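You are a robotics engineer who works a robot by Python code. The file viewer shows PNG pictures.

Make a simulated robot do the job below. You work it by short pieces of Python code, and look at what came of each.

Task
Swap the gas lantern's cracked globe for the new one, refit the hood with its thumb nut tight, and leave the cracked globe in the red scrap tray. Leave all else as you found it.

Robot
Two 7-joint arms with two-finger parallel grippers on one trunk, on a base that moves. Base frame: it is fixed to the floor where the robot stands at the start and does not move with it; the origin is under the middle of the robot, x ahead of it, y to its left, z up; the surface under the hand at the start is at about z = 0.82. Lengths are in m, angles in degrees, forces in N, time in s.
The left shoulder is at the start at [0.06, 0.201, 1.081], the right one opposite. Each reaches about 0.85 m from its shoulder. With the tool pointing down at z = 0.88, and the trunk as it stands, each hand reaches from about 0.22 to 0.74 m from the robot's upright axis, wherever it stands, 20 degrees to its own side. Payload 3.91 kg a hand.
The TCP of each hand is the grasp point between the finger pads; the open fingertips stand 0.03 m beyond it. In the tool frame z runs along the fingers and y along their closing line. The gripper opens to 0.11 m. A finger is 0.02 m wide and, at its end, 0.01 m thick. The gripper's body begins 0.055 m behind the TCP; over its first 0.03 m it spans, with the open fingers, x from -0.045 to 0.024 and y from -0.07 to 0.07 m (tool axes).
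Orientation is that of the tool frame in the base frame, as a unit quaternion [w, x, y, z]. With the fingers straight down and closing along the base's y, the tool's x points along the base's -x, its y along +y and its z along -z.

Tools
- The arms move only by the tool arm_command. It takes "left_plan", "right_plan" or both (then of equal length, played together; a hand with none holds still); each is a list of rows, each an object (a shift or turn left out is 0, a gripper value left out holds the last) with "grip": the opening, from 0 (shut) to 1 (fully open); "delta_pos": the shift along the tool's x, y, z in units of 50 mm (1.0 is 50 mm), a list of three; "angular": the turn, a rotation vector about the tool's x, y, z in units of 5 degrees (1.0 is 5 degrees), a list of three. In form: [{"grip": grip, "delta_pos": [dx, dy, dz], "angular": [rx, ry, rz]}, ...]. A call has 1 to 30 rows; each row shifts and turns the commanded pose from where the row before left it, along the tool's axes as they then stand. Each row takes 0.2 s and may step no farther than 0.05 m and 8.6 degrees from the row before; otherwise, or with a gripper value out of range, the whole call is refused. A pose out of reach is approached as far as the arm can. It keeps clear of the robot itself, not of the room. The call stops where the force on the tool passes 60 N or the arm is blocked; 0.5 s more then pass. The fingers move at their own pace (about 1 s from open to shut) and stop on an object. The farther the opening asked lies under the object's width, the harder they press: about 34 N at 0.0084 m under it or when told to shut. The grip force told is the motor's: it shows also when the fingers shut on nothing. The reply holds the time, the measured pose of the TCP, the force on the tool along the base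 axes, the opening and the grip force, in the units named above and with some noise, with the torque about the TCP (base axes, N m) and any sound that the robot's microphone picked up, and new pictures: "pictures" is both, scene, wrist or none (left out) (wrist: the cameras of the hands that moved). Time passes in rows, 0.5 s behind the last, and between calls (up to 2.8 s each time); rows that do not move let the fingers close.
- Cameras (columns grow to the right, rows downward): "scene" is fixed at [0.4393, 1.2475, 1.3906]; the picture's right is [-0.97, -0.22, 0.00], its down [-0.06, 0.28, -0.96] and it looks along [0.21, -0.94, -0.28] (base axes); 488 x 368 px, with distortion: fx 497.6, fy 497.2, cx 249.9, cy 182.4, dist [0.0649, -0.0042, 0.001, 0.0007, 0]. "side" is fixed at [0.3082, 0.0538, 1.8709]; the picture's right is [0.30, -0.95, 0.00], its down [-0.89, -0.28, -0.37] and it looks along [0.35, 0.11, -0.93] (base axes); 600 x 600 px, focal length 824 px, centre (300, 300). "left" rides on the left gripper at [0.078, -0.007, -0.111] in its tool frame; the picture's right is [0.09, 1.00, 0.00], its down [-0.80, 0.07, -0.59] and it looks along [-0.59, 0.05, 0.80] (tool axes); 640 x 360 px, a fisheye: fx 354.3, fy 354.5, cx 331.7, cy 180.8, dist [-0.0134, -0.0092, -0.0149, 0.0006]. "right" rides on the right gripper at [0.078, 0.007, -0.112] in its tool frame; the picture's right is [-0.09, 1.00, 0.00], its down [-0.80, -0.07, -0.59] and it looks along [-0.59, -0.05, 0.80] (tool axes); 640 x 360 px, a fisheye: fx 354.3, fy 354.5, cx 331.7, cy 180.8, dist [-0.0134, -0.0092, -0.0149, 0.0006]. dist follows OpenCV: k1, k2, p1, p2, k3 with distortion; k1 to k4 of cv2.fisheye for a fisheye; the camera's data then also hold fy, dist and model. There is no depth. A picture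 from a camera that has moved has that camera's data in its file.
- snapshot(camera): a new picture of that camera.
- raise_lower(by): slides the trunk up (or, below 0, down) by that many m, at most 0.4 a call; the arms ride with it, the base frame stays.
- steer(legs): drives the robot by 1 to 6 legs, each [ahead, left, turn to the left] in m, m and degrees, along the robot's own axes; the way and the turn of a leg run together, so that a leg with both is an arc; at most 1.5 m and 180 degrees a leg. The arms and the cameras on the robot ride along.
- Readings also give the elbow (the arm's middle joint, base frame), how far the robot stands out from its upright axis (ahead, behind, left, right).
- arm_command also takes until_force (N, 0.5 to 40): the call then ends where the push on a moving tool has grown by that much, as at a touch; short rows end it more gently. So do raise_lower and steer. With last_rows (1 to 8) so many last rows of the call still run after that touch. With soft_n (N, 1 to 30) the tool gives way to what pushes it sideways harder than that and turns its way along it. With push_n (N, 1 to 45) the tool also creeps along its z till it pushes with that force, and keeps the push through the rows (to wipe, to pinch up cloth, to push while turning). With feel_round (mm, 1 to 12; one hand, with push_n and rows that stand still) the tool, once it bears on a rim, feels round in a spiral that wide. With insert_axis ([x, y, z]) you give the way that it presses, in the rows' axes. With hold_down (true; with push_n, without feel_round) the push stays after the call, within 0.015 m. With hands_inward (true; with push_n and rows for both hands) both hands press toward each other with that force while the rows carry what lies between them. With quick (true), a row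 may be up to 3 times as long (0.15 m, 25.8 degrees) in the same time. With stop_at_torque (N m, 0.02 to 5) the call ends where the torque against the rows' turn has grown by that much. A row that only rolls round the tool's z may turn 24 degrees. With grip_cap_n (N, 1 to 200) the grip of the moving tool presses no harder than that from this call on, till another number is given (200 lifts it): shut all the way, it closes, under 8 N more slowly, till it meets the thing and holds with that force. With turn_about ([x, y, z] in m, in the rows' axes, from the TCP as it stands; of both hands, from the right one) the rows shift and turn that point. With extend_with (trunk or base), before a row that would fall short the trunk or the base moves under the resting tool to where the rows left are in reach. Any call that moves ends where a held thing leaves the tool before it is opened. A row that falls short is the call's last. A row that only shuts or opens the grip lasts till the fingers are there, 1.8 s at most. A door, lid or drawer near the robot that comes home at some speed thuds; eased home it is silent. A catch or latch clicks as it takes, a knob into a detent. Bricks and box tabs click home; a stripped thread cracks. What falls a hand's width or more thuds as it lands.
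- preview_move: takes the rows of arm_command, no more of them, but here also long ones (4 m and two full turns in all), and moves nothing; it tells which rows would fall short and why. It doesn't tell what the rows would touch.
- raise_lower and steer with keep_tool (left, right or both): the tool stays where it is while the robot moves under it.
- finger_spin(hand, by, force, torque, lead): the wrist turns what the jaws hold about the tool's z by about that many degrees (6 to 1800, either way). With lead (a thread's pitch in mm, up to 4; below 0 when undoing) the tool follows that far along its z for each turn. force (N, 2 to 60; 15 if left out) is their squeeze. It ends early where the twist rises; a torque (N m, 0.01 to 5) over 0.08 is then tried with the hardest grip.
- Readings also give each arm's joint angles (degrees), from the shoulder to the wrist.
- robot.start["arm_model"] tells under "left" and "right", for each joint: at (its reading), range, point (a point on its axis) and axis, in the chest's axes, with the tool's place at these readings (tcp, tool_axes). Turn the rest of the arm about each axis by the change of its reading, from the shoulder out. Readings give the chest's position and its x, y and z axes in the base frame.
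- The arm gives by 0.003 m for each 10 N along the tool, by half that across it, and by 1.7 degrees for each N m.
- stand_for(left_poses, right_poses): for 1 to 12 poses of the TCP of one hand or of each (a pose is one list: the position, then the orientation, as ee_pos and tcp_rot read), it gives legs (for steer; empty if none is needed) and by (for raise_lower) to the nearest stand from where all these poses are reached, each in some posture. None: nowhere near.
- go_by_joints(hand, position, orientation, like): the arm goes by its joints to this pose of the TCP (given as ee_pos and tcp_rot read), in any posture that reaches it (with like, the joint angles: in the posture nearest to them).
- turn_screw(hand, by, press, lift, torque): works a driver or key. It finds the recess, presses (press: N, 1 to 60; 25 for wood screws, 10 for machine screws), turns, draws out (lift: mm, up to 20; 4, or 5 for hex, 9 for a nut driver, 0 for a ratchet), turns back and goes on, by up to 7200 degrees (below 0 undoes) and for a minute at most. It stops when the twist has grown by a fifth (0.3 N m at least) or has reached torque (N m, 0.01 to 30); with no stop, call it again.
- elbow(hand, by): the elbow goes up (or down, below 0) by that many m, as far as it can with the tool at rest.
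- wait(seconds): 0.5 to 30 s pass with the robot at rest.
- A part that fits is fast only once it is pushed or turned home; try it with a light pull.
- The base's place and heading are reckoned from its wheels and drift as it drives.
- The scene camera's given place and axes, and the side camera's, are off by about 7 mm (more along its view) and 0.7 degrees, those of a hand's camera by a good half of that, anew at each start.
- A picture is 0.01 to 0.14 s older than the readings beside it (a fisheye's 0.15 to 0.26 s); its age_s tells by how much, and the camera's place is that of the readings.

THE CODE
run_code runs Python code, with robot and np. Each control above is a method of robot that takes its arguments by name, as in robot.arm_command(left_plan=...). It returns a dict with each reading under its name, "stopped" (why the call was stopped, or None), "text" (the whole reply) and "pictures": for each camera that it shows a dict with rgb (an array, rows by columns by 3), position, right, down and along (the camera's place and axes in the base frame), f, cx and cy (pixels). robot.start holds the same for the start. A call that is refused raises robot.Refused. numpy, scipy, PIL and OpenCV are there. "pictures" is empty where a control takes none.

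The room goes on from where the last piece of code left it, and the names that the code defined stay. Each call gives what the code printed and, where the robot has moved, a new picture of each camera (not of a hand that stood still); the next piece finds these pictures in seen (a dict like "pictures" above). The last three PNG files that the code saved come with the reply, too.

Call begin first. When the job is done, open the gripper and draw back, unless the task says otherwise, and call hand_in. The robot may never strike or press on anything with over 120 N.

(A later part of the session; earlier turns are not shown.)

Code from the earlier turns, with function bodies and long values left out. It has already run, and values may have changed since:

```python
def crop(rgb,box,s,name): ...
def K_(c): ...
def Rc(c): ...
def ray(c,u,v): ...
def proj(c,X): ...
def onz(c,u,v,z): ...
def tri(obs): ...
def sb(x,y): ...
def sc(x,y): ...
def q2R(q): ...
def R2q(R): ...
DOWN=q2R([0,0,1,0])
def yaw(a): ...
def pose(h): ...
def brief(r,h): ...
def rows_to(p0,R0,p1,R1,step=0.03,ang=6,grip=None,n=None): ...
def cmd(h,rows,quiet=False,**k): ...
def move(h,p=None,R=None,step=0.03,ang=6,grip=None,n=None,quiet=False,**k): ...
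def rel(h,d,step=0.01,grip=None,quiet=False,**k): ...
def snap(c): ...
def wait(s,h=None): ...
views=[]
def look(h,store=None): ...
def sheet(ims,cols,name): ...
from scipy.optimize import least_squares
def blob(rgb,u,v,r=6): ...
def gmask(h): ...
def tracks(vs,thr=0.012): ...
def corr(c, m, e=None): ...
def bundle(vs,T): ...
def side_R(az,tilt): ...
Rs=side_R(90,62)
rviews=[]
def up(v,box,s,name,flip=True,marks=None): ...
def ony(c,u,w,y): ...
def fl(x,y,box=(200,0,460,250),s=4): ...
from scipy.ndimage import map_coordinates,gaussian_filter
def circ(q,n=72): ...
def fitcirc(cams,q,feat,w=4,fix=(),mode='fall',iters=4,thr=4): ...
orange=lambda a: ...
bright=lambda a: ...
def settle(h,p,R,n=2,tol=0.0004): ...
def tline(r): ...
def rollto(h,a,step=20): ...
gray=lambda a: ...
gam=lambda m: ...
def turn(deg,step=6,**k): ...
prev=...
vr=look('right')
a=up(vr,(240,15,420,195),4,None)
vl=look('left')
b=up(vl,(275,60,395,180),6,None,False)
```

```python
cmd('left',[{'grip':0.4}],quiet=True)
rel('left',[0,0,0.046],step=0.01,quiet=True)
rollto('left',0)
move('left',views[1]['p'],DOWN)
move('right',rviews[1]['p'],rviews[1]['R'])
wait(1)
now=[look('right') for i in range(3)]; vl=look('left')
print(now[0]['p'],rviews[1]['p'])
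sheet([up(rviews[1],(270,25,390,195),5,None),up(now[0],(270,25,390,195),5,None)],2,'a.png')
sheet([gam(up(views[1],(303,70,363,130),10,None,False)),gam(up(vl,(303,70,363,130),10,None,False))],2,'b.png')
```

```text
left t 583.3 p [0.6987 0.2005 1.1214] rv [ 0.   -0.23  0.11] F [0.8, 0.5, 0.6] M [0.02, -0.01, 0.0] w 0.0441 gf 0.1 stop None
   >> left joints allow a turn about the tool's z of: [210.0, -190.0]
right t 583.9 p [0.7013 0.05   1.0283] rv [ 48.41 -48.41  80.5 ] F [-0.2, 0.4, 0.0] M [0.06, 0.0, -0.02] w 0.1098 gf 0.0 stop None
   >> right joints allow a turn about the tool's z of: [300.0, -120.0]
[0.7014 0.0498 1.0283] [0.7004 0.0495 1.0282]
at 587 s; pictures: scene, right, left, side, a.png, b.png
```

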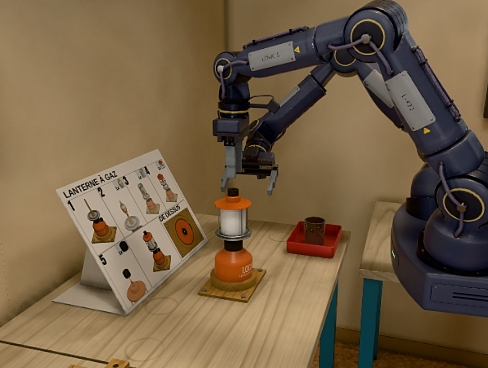

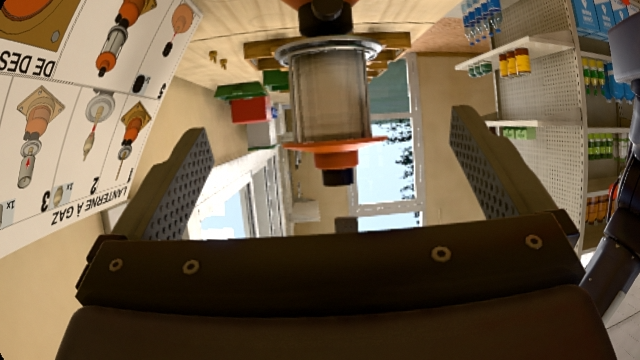

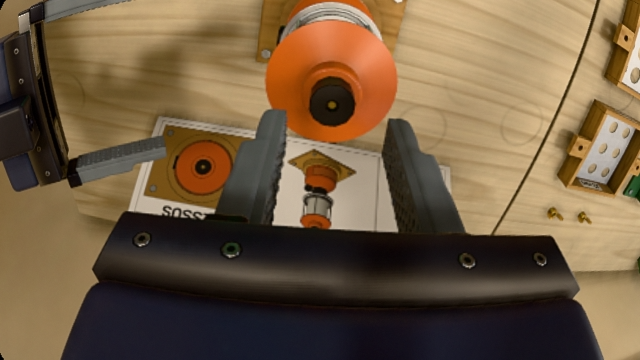

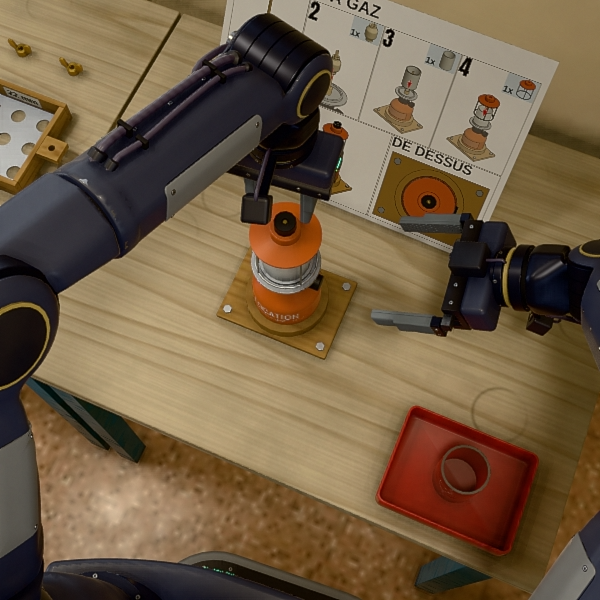

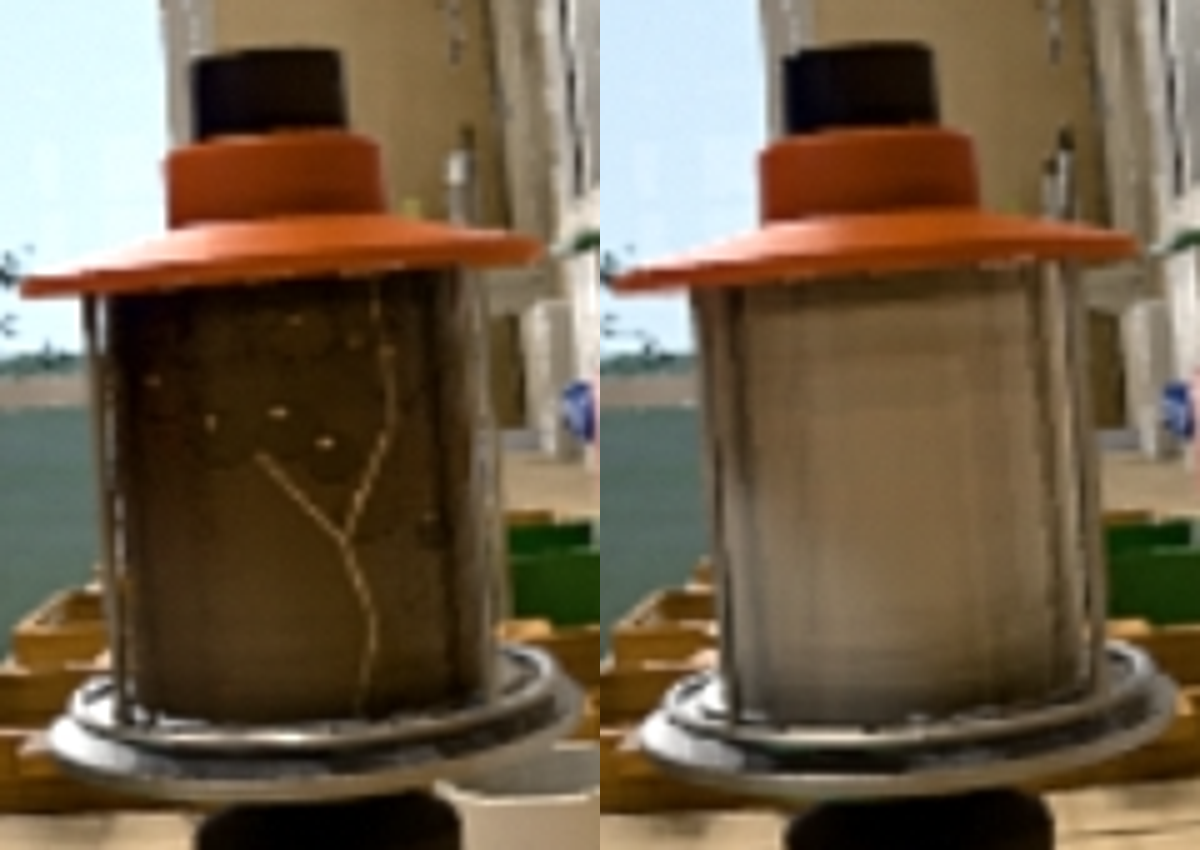

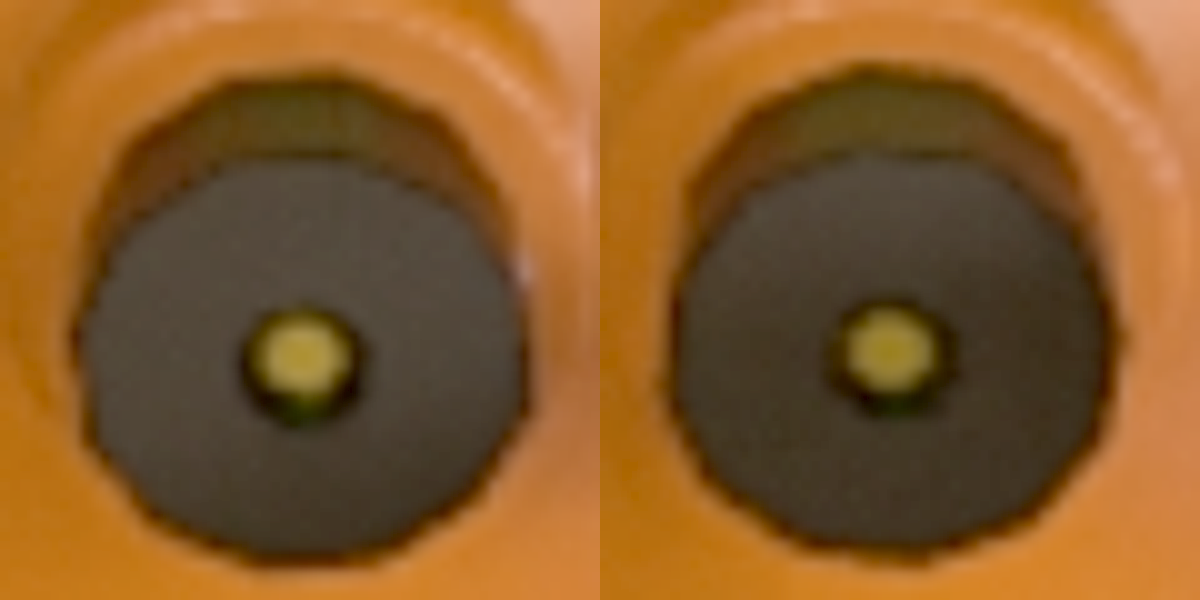

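```python
def shift(A,B,box):
    a=gaussian_filter(A.astype(float),(0.8,0.8,0));b=gaussian_filter(B.astype(float),(0.8,0.8,0))
    yy,xx=np.mgrid[box[1]:box[3],box[0]:box[2]]
    def f(p):
        res=[]
        for ch in range(3):
            w=map_coordinates(b[...,ch],[yy+p[1],xx+p[0]],order=3).ravel(); t=a[box[1]:box[3],box[0]:box[2],ch].ravel()
            M=np.c_[w,np.ones_like(w)]; res.append(M@np.linalg.lstsq(M,t,rcond=None)[0]-t)
        return np.concatenate(res)
    return least_squares(f,[1,0.5],loss='soft_l1',f_scale=5,diff_step=1e-2).x
A=rviews[1]['c']['rgb'];B=np.mean([n['c']['rgb'] for n in now],0)
for n,bx in dict(nut=(317,178,348,190),boss=(310,160,350,173),hood=(295,144,365,156),dish=(300,30,350,38),knob=(302,4,352,30)).items(): print(n,shift(A,B,bx))
A=views[1]['c']['rgb'];B=vl['c']['rgb']
for n,bx in dict(tip=(329,101,337,109),nutfar=(312,112,354,130),nutall=(308,76,358,130)).items(): print(n,shift(A,B,bx))
```

```text
nut [1.7302 0.945 ]
boss [1.3476 0.9619]
hood [1.2152 1.0215]
dish [1.4352 0.8812]
knob [1.7771 0.6618]
tip [-1.241 -0.568]
nutfar [-1.434  -0.8241]
nutall [-1.3718 -0.6594]
at 587 s; pictures: none, as the robot has not moved
```

```python
move('left',[0.7022,0.2004,1.10],yaw(21),step=0.01,quiet=True)
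move('left',[0.7022,0.2004,1.0750],yaw(21),step=0.003,until_force=4,quiet=True)
wait(0.5,'left')
cmd('left',[{'grip':0.0}],grip_cap_n=200)
wait(0.5,'left')
vr=look('right');a=up(vr,(290,140,380,230),8,None);vl=look('left');b=up(vl,(275,60,395,180),6,None,False)
sheet([a,gam(b)],2,'a.png')
```

```text
left t 591.0 p [0.7018 0.2015 1.0735] rv [-0.12 -0.35 20.98] F [-0.5, -0.2, 1.0] M [0.02, -0.01, 0.02] w 0.0441 gf 0.1 stop None
left t 592.2 p [0.7023 0.201  1.0731] rv [-0.23 -0.23 20.98] F [0.6, -2.0, -0.2] M [-0.12, -0.21, 0.02] w 0.0231 gf 33.8 stop None
   >> left joints allow a turn about the tool's z of: [230.0, -170.0]
left t 592.7 p [0.7023 0.201  1.0731] rv [-0.23 -0.23 20.87] F [0.9, -2.3, -0.4] M [-0.06, -0.06, -0.02] w 0.0231 gf 34.1 stop None
at 594 s; pictures: scene, left, side, a.png
```

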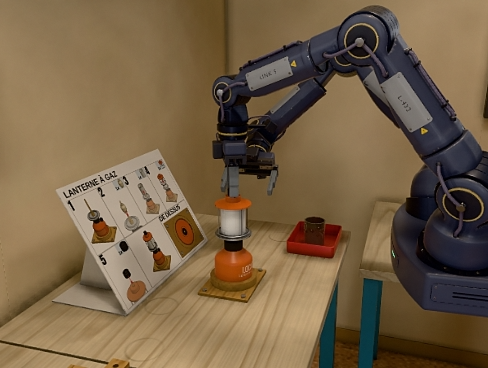

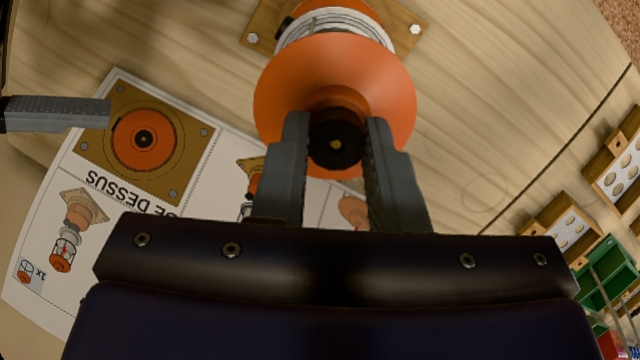

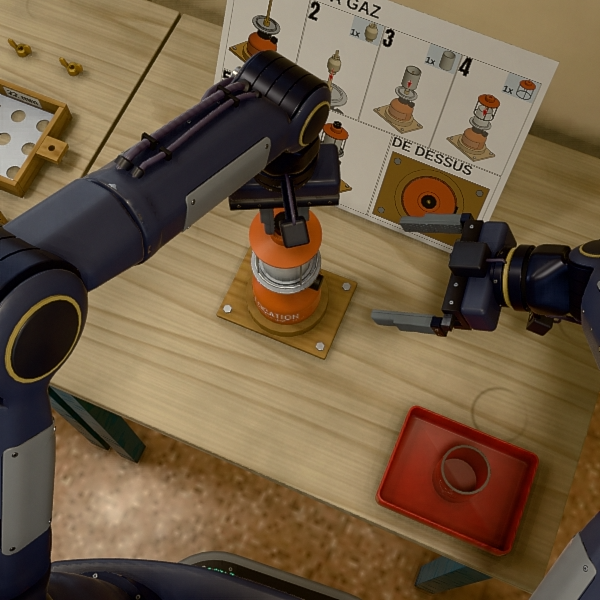

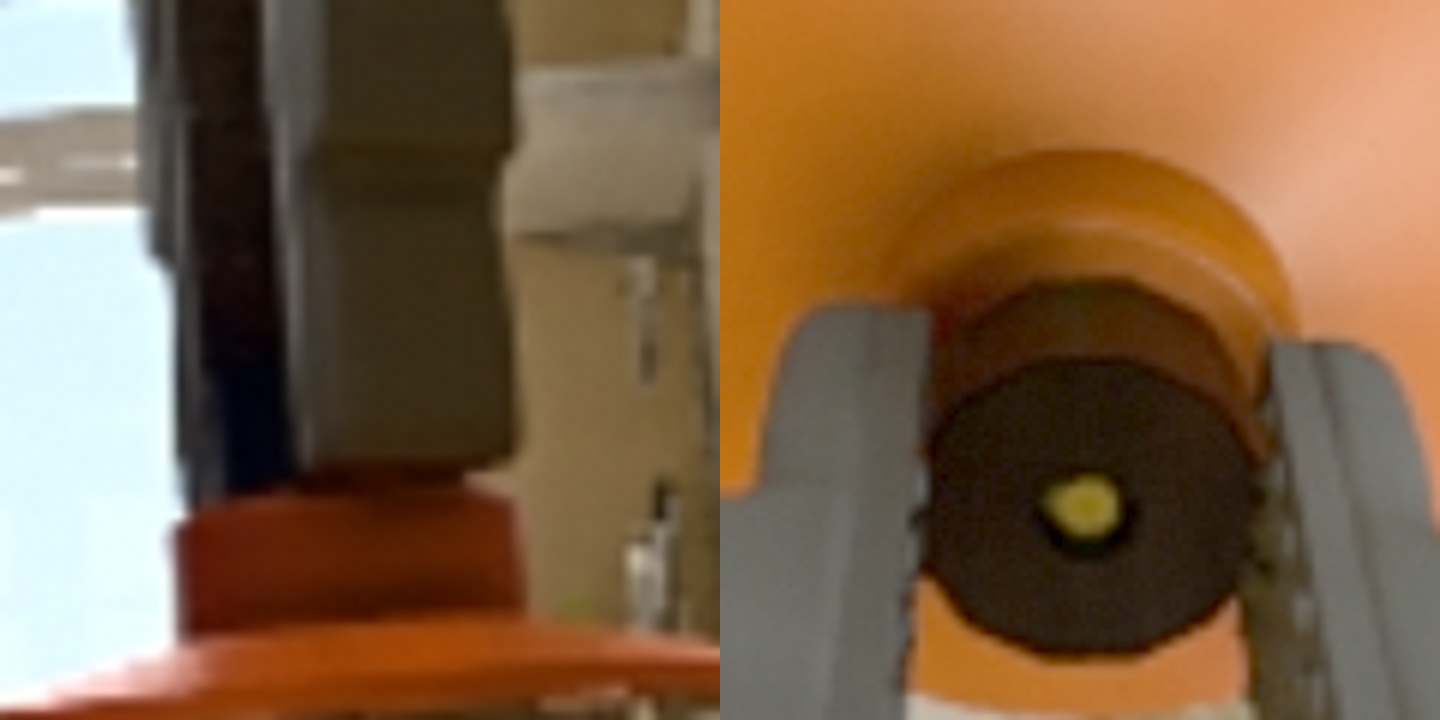

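```python
prev=0
for i in range(14):
    r=cmd('left',[{'angular':[0,0,0.5]},{},{}],quiet=True); tline(r); m=r['left_moment'][2]
    for l in r['text'].split('\n'):
        if 'sound' in l or 'heard' in l: print(l)
    if r['stopped'] or m>0.7 or (m>0.6 and prev>0.58) or r['left_grip_width']>0.0239: break
    prev=m
```

```text
[-0.2 -0.1 19.1] [0.7026, 0.2011, 1.0731] [0.8, -3.0, 0.4] [-0.1, 0.01, 0.41] 0.023 34.2 None
[-0.5  0.  16.9] [0.7028, 0.2012, 1.0731] [4.5, -3.5, 0.0] [0.0, -0.05, 0.56] 0.0231 34.1 None
[-0.6 -0.1 14.5] [0.7028, 0.2012, 1.0731] [2.2, -3.7, 0.6] [-0.11, -0.08, 0.54] 0.0231 34.1 None
[-0.6  0.  12. ] [0.7028, 0.2011, 1.0731] [3.4, -1.6, 0.6] [-0.03, 0.15, 0.63] 0.0231 34.4 None
[-0.6 -0.2  9.4] [0.7027, 0.2011, 1.0731] [3.9, -1.9, 0.0] [-0.12, 0.04, 0.58] 0.0231 33.7 None
[-0.5 -0.1  7.1] [0.7027, 0.201, 1.073] [1.5, -4.0, 0.7] [-0.03, 0.0, 0.69] 0.0231 33.9 None
[-0.3 -0.1  4.5] [0.7027, 0.201, 1.073] [3.4, -2.3, 0.2] [-0.08, 0.09, 0.64] 0.0231 34.0 None
at 599 s; pictures: scene, left, side
```

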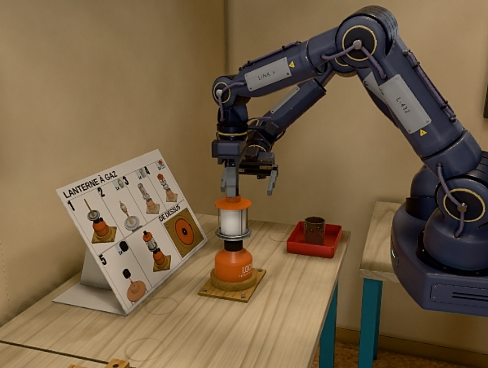

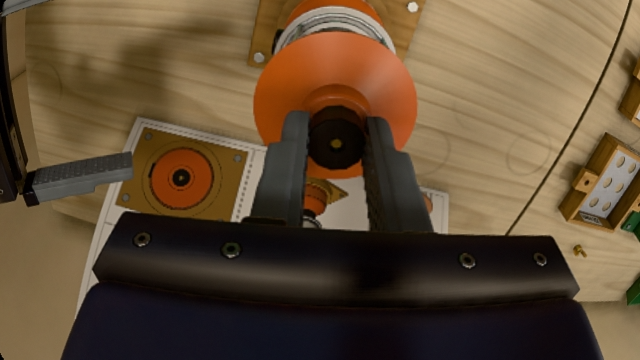

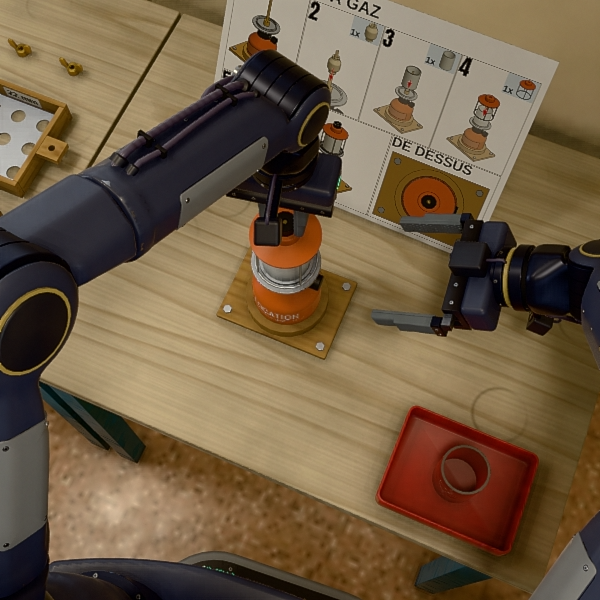

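```python
cmd('left',[{'grip':0.6}])
rel('left',[0,0,0.06],step=0.01,quiet=True)
move('left',[0.66,0.22,1.2],DOWN,grip=1.0)
vr=look('right');vl=look('left')
sheet([up(vr,(240,10,430,200),4,None),up(vl,(220,0,410,190),4,None,False)],2,'a.png')
move('left',[0.52,0.38,1.24],DOWN)
move('right',[0.66,-0.05,1.08],Rs)
move('right',[0.53,-0.17,1.23],DOWN)
wait(2)
s=snap('side');c=snap('scene')
crop(c['rgb'],(150,160,370,340),4,'b.png'); crop(s['rgb'],(140,160,580,580),2,'c.png')
```

```text
left t 600.0 p [0.7028 0.2013 1.0734] rv [-0.23  0.    4.36] F [0.2, -0.8, 0.2] M [-0.01, -0.01, 0.01] w 0.0657 gf 0.0 stop None
   >> left joints allow a turn about the tool's z of: [220.0, -190.0]
left t 603.0 p [0.6607 0.2206 1.1979] rv [ 0.34 -0.23 -0.34] F [-0.3, -0.7, 0.1] M [0.01, -0.01, -0.01] w 0.1097 gf 0.1 stop None
   >> left joints allow a turn about the tool's z of: [210.0, -200.0]
left t 606.1 p [0.5192 0.3798 1.2414] rv [-0.11  0.    0.34] F [-0.3, -0.3, -0.7] M [-0.01, 0.0, 0.02] w 0.1097 gf 0.1 stop None
   >> left joints allow a turn about the tool's z of: [180.0, -160.0]
right t 607.4 p [ 0.6614 -0.049   1.0806] rv [ 48.19 -48.06  80.1 ] F [-0.7, 0.2, -0.4] M [0.0, -0.03, 0.01] w 0.1098 gf 0.0 stop None
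   >> right joints allow a turn about the tool's z of: [310.0, -50.0]
right t 612.2 p [ 0.5279 -0.1688  1.2293] rv [0.11 0.23 0.11] F [-0.7, 0.4, -0.3] M [0.02, 0.03, 0.0] w 0.1098 gf 0.0 stop None
   >> right joints allow a turn about the tool's z of: [160.0, -180.0]
at 614 s; pictures: scene, right, left, side, a.png, b.png, c.png
```

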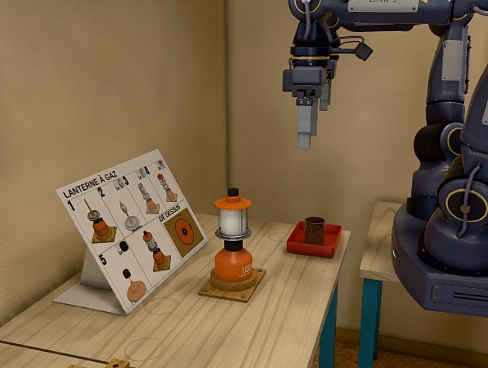

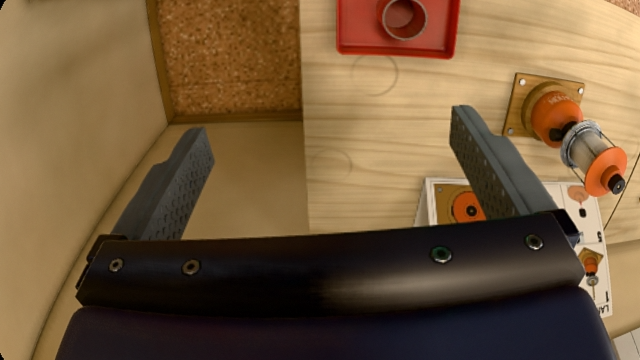

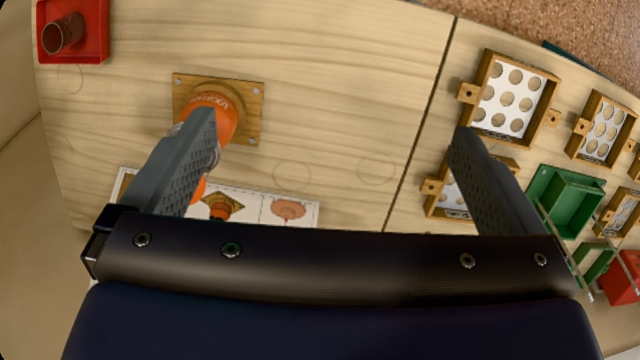

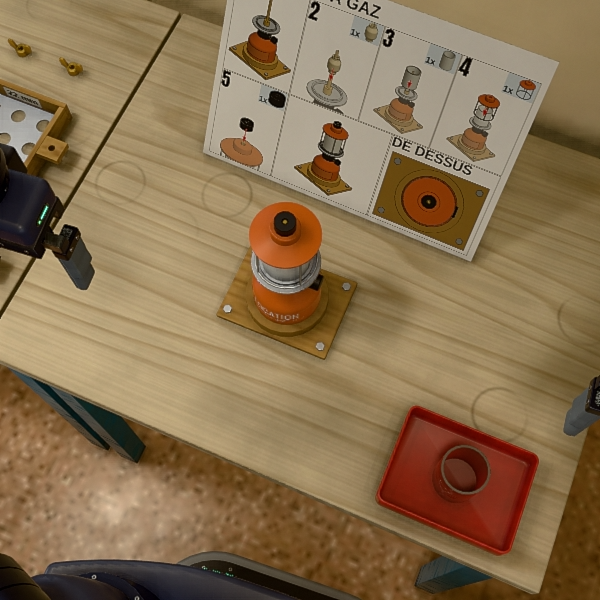

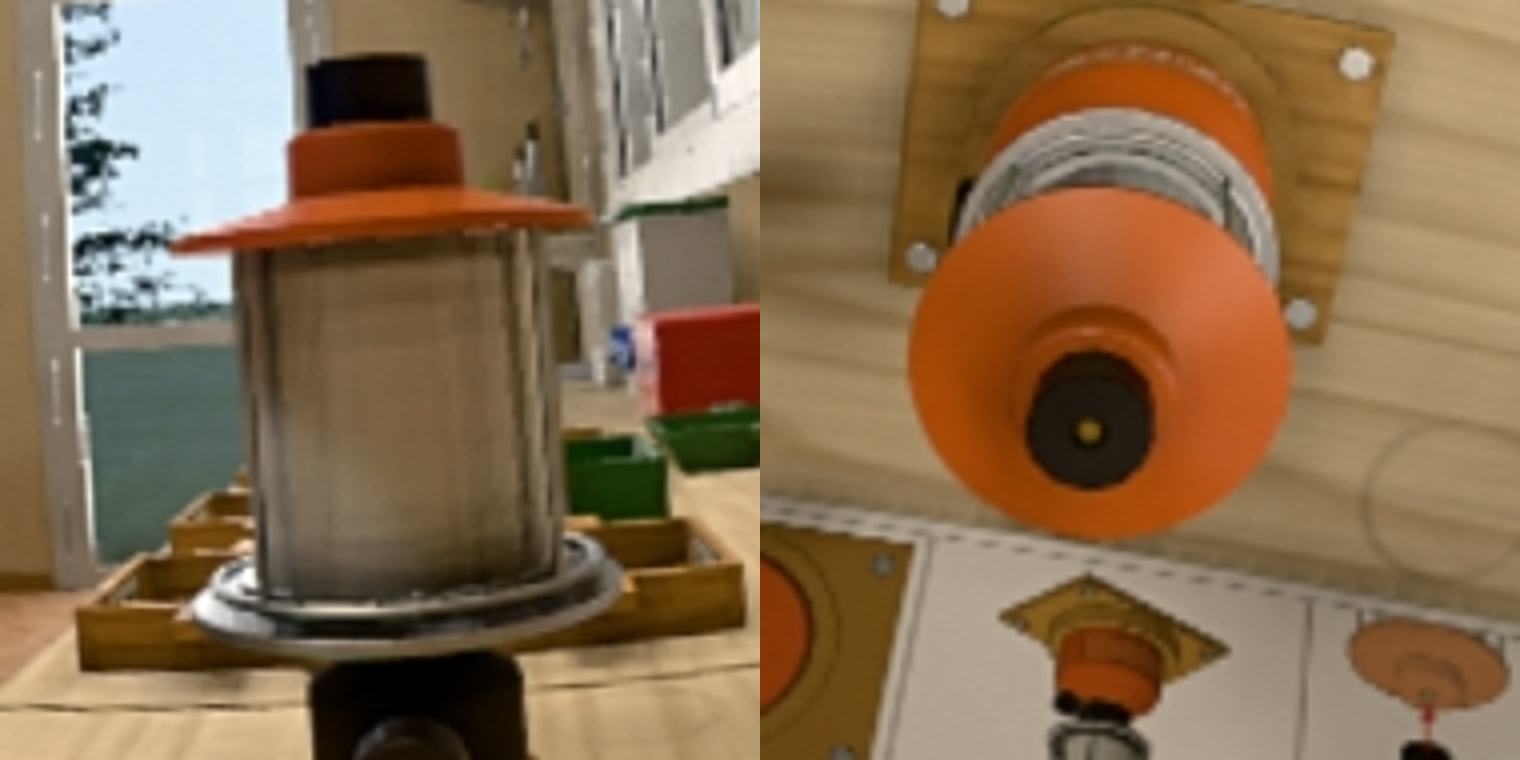

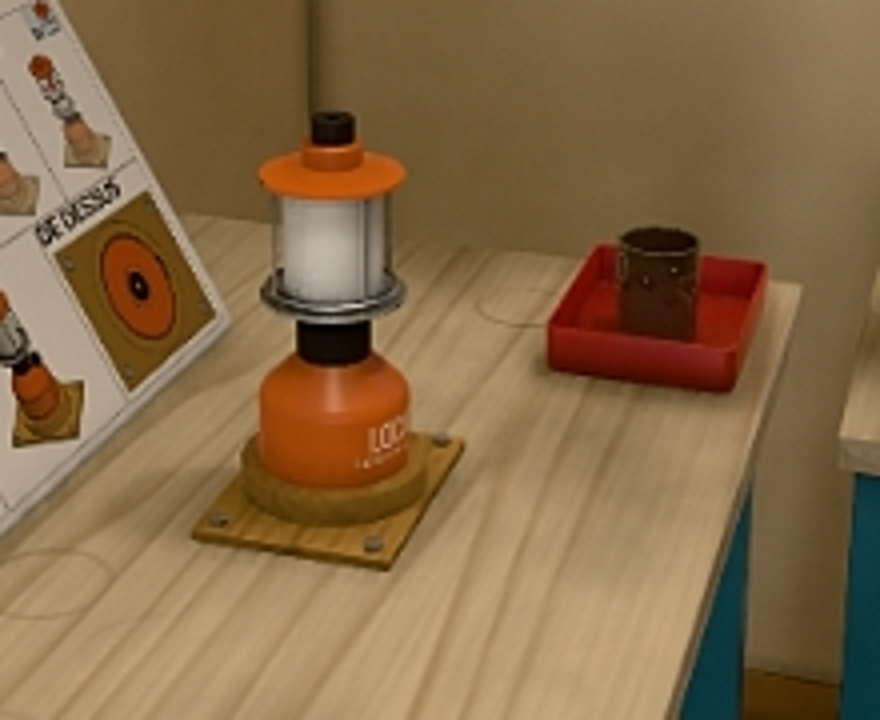

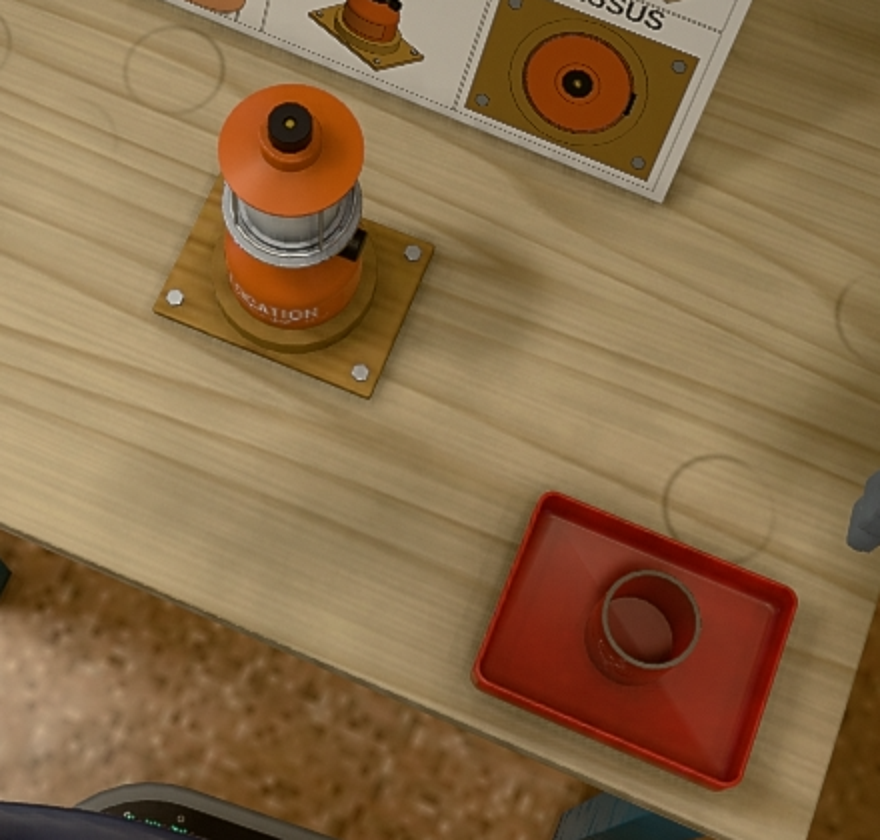

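Request:
hand_in()

```text
Handed in.
```

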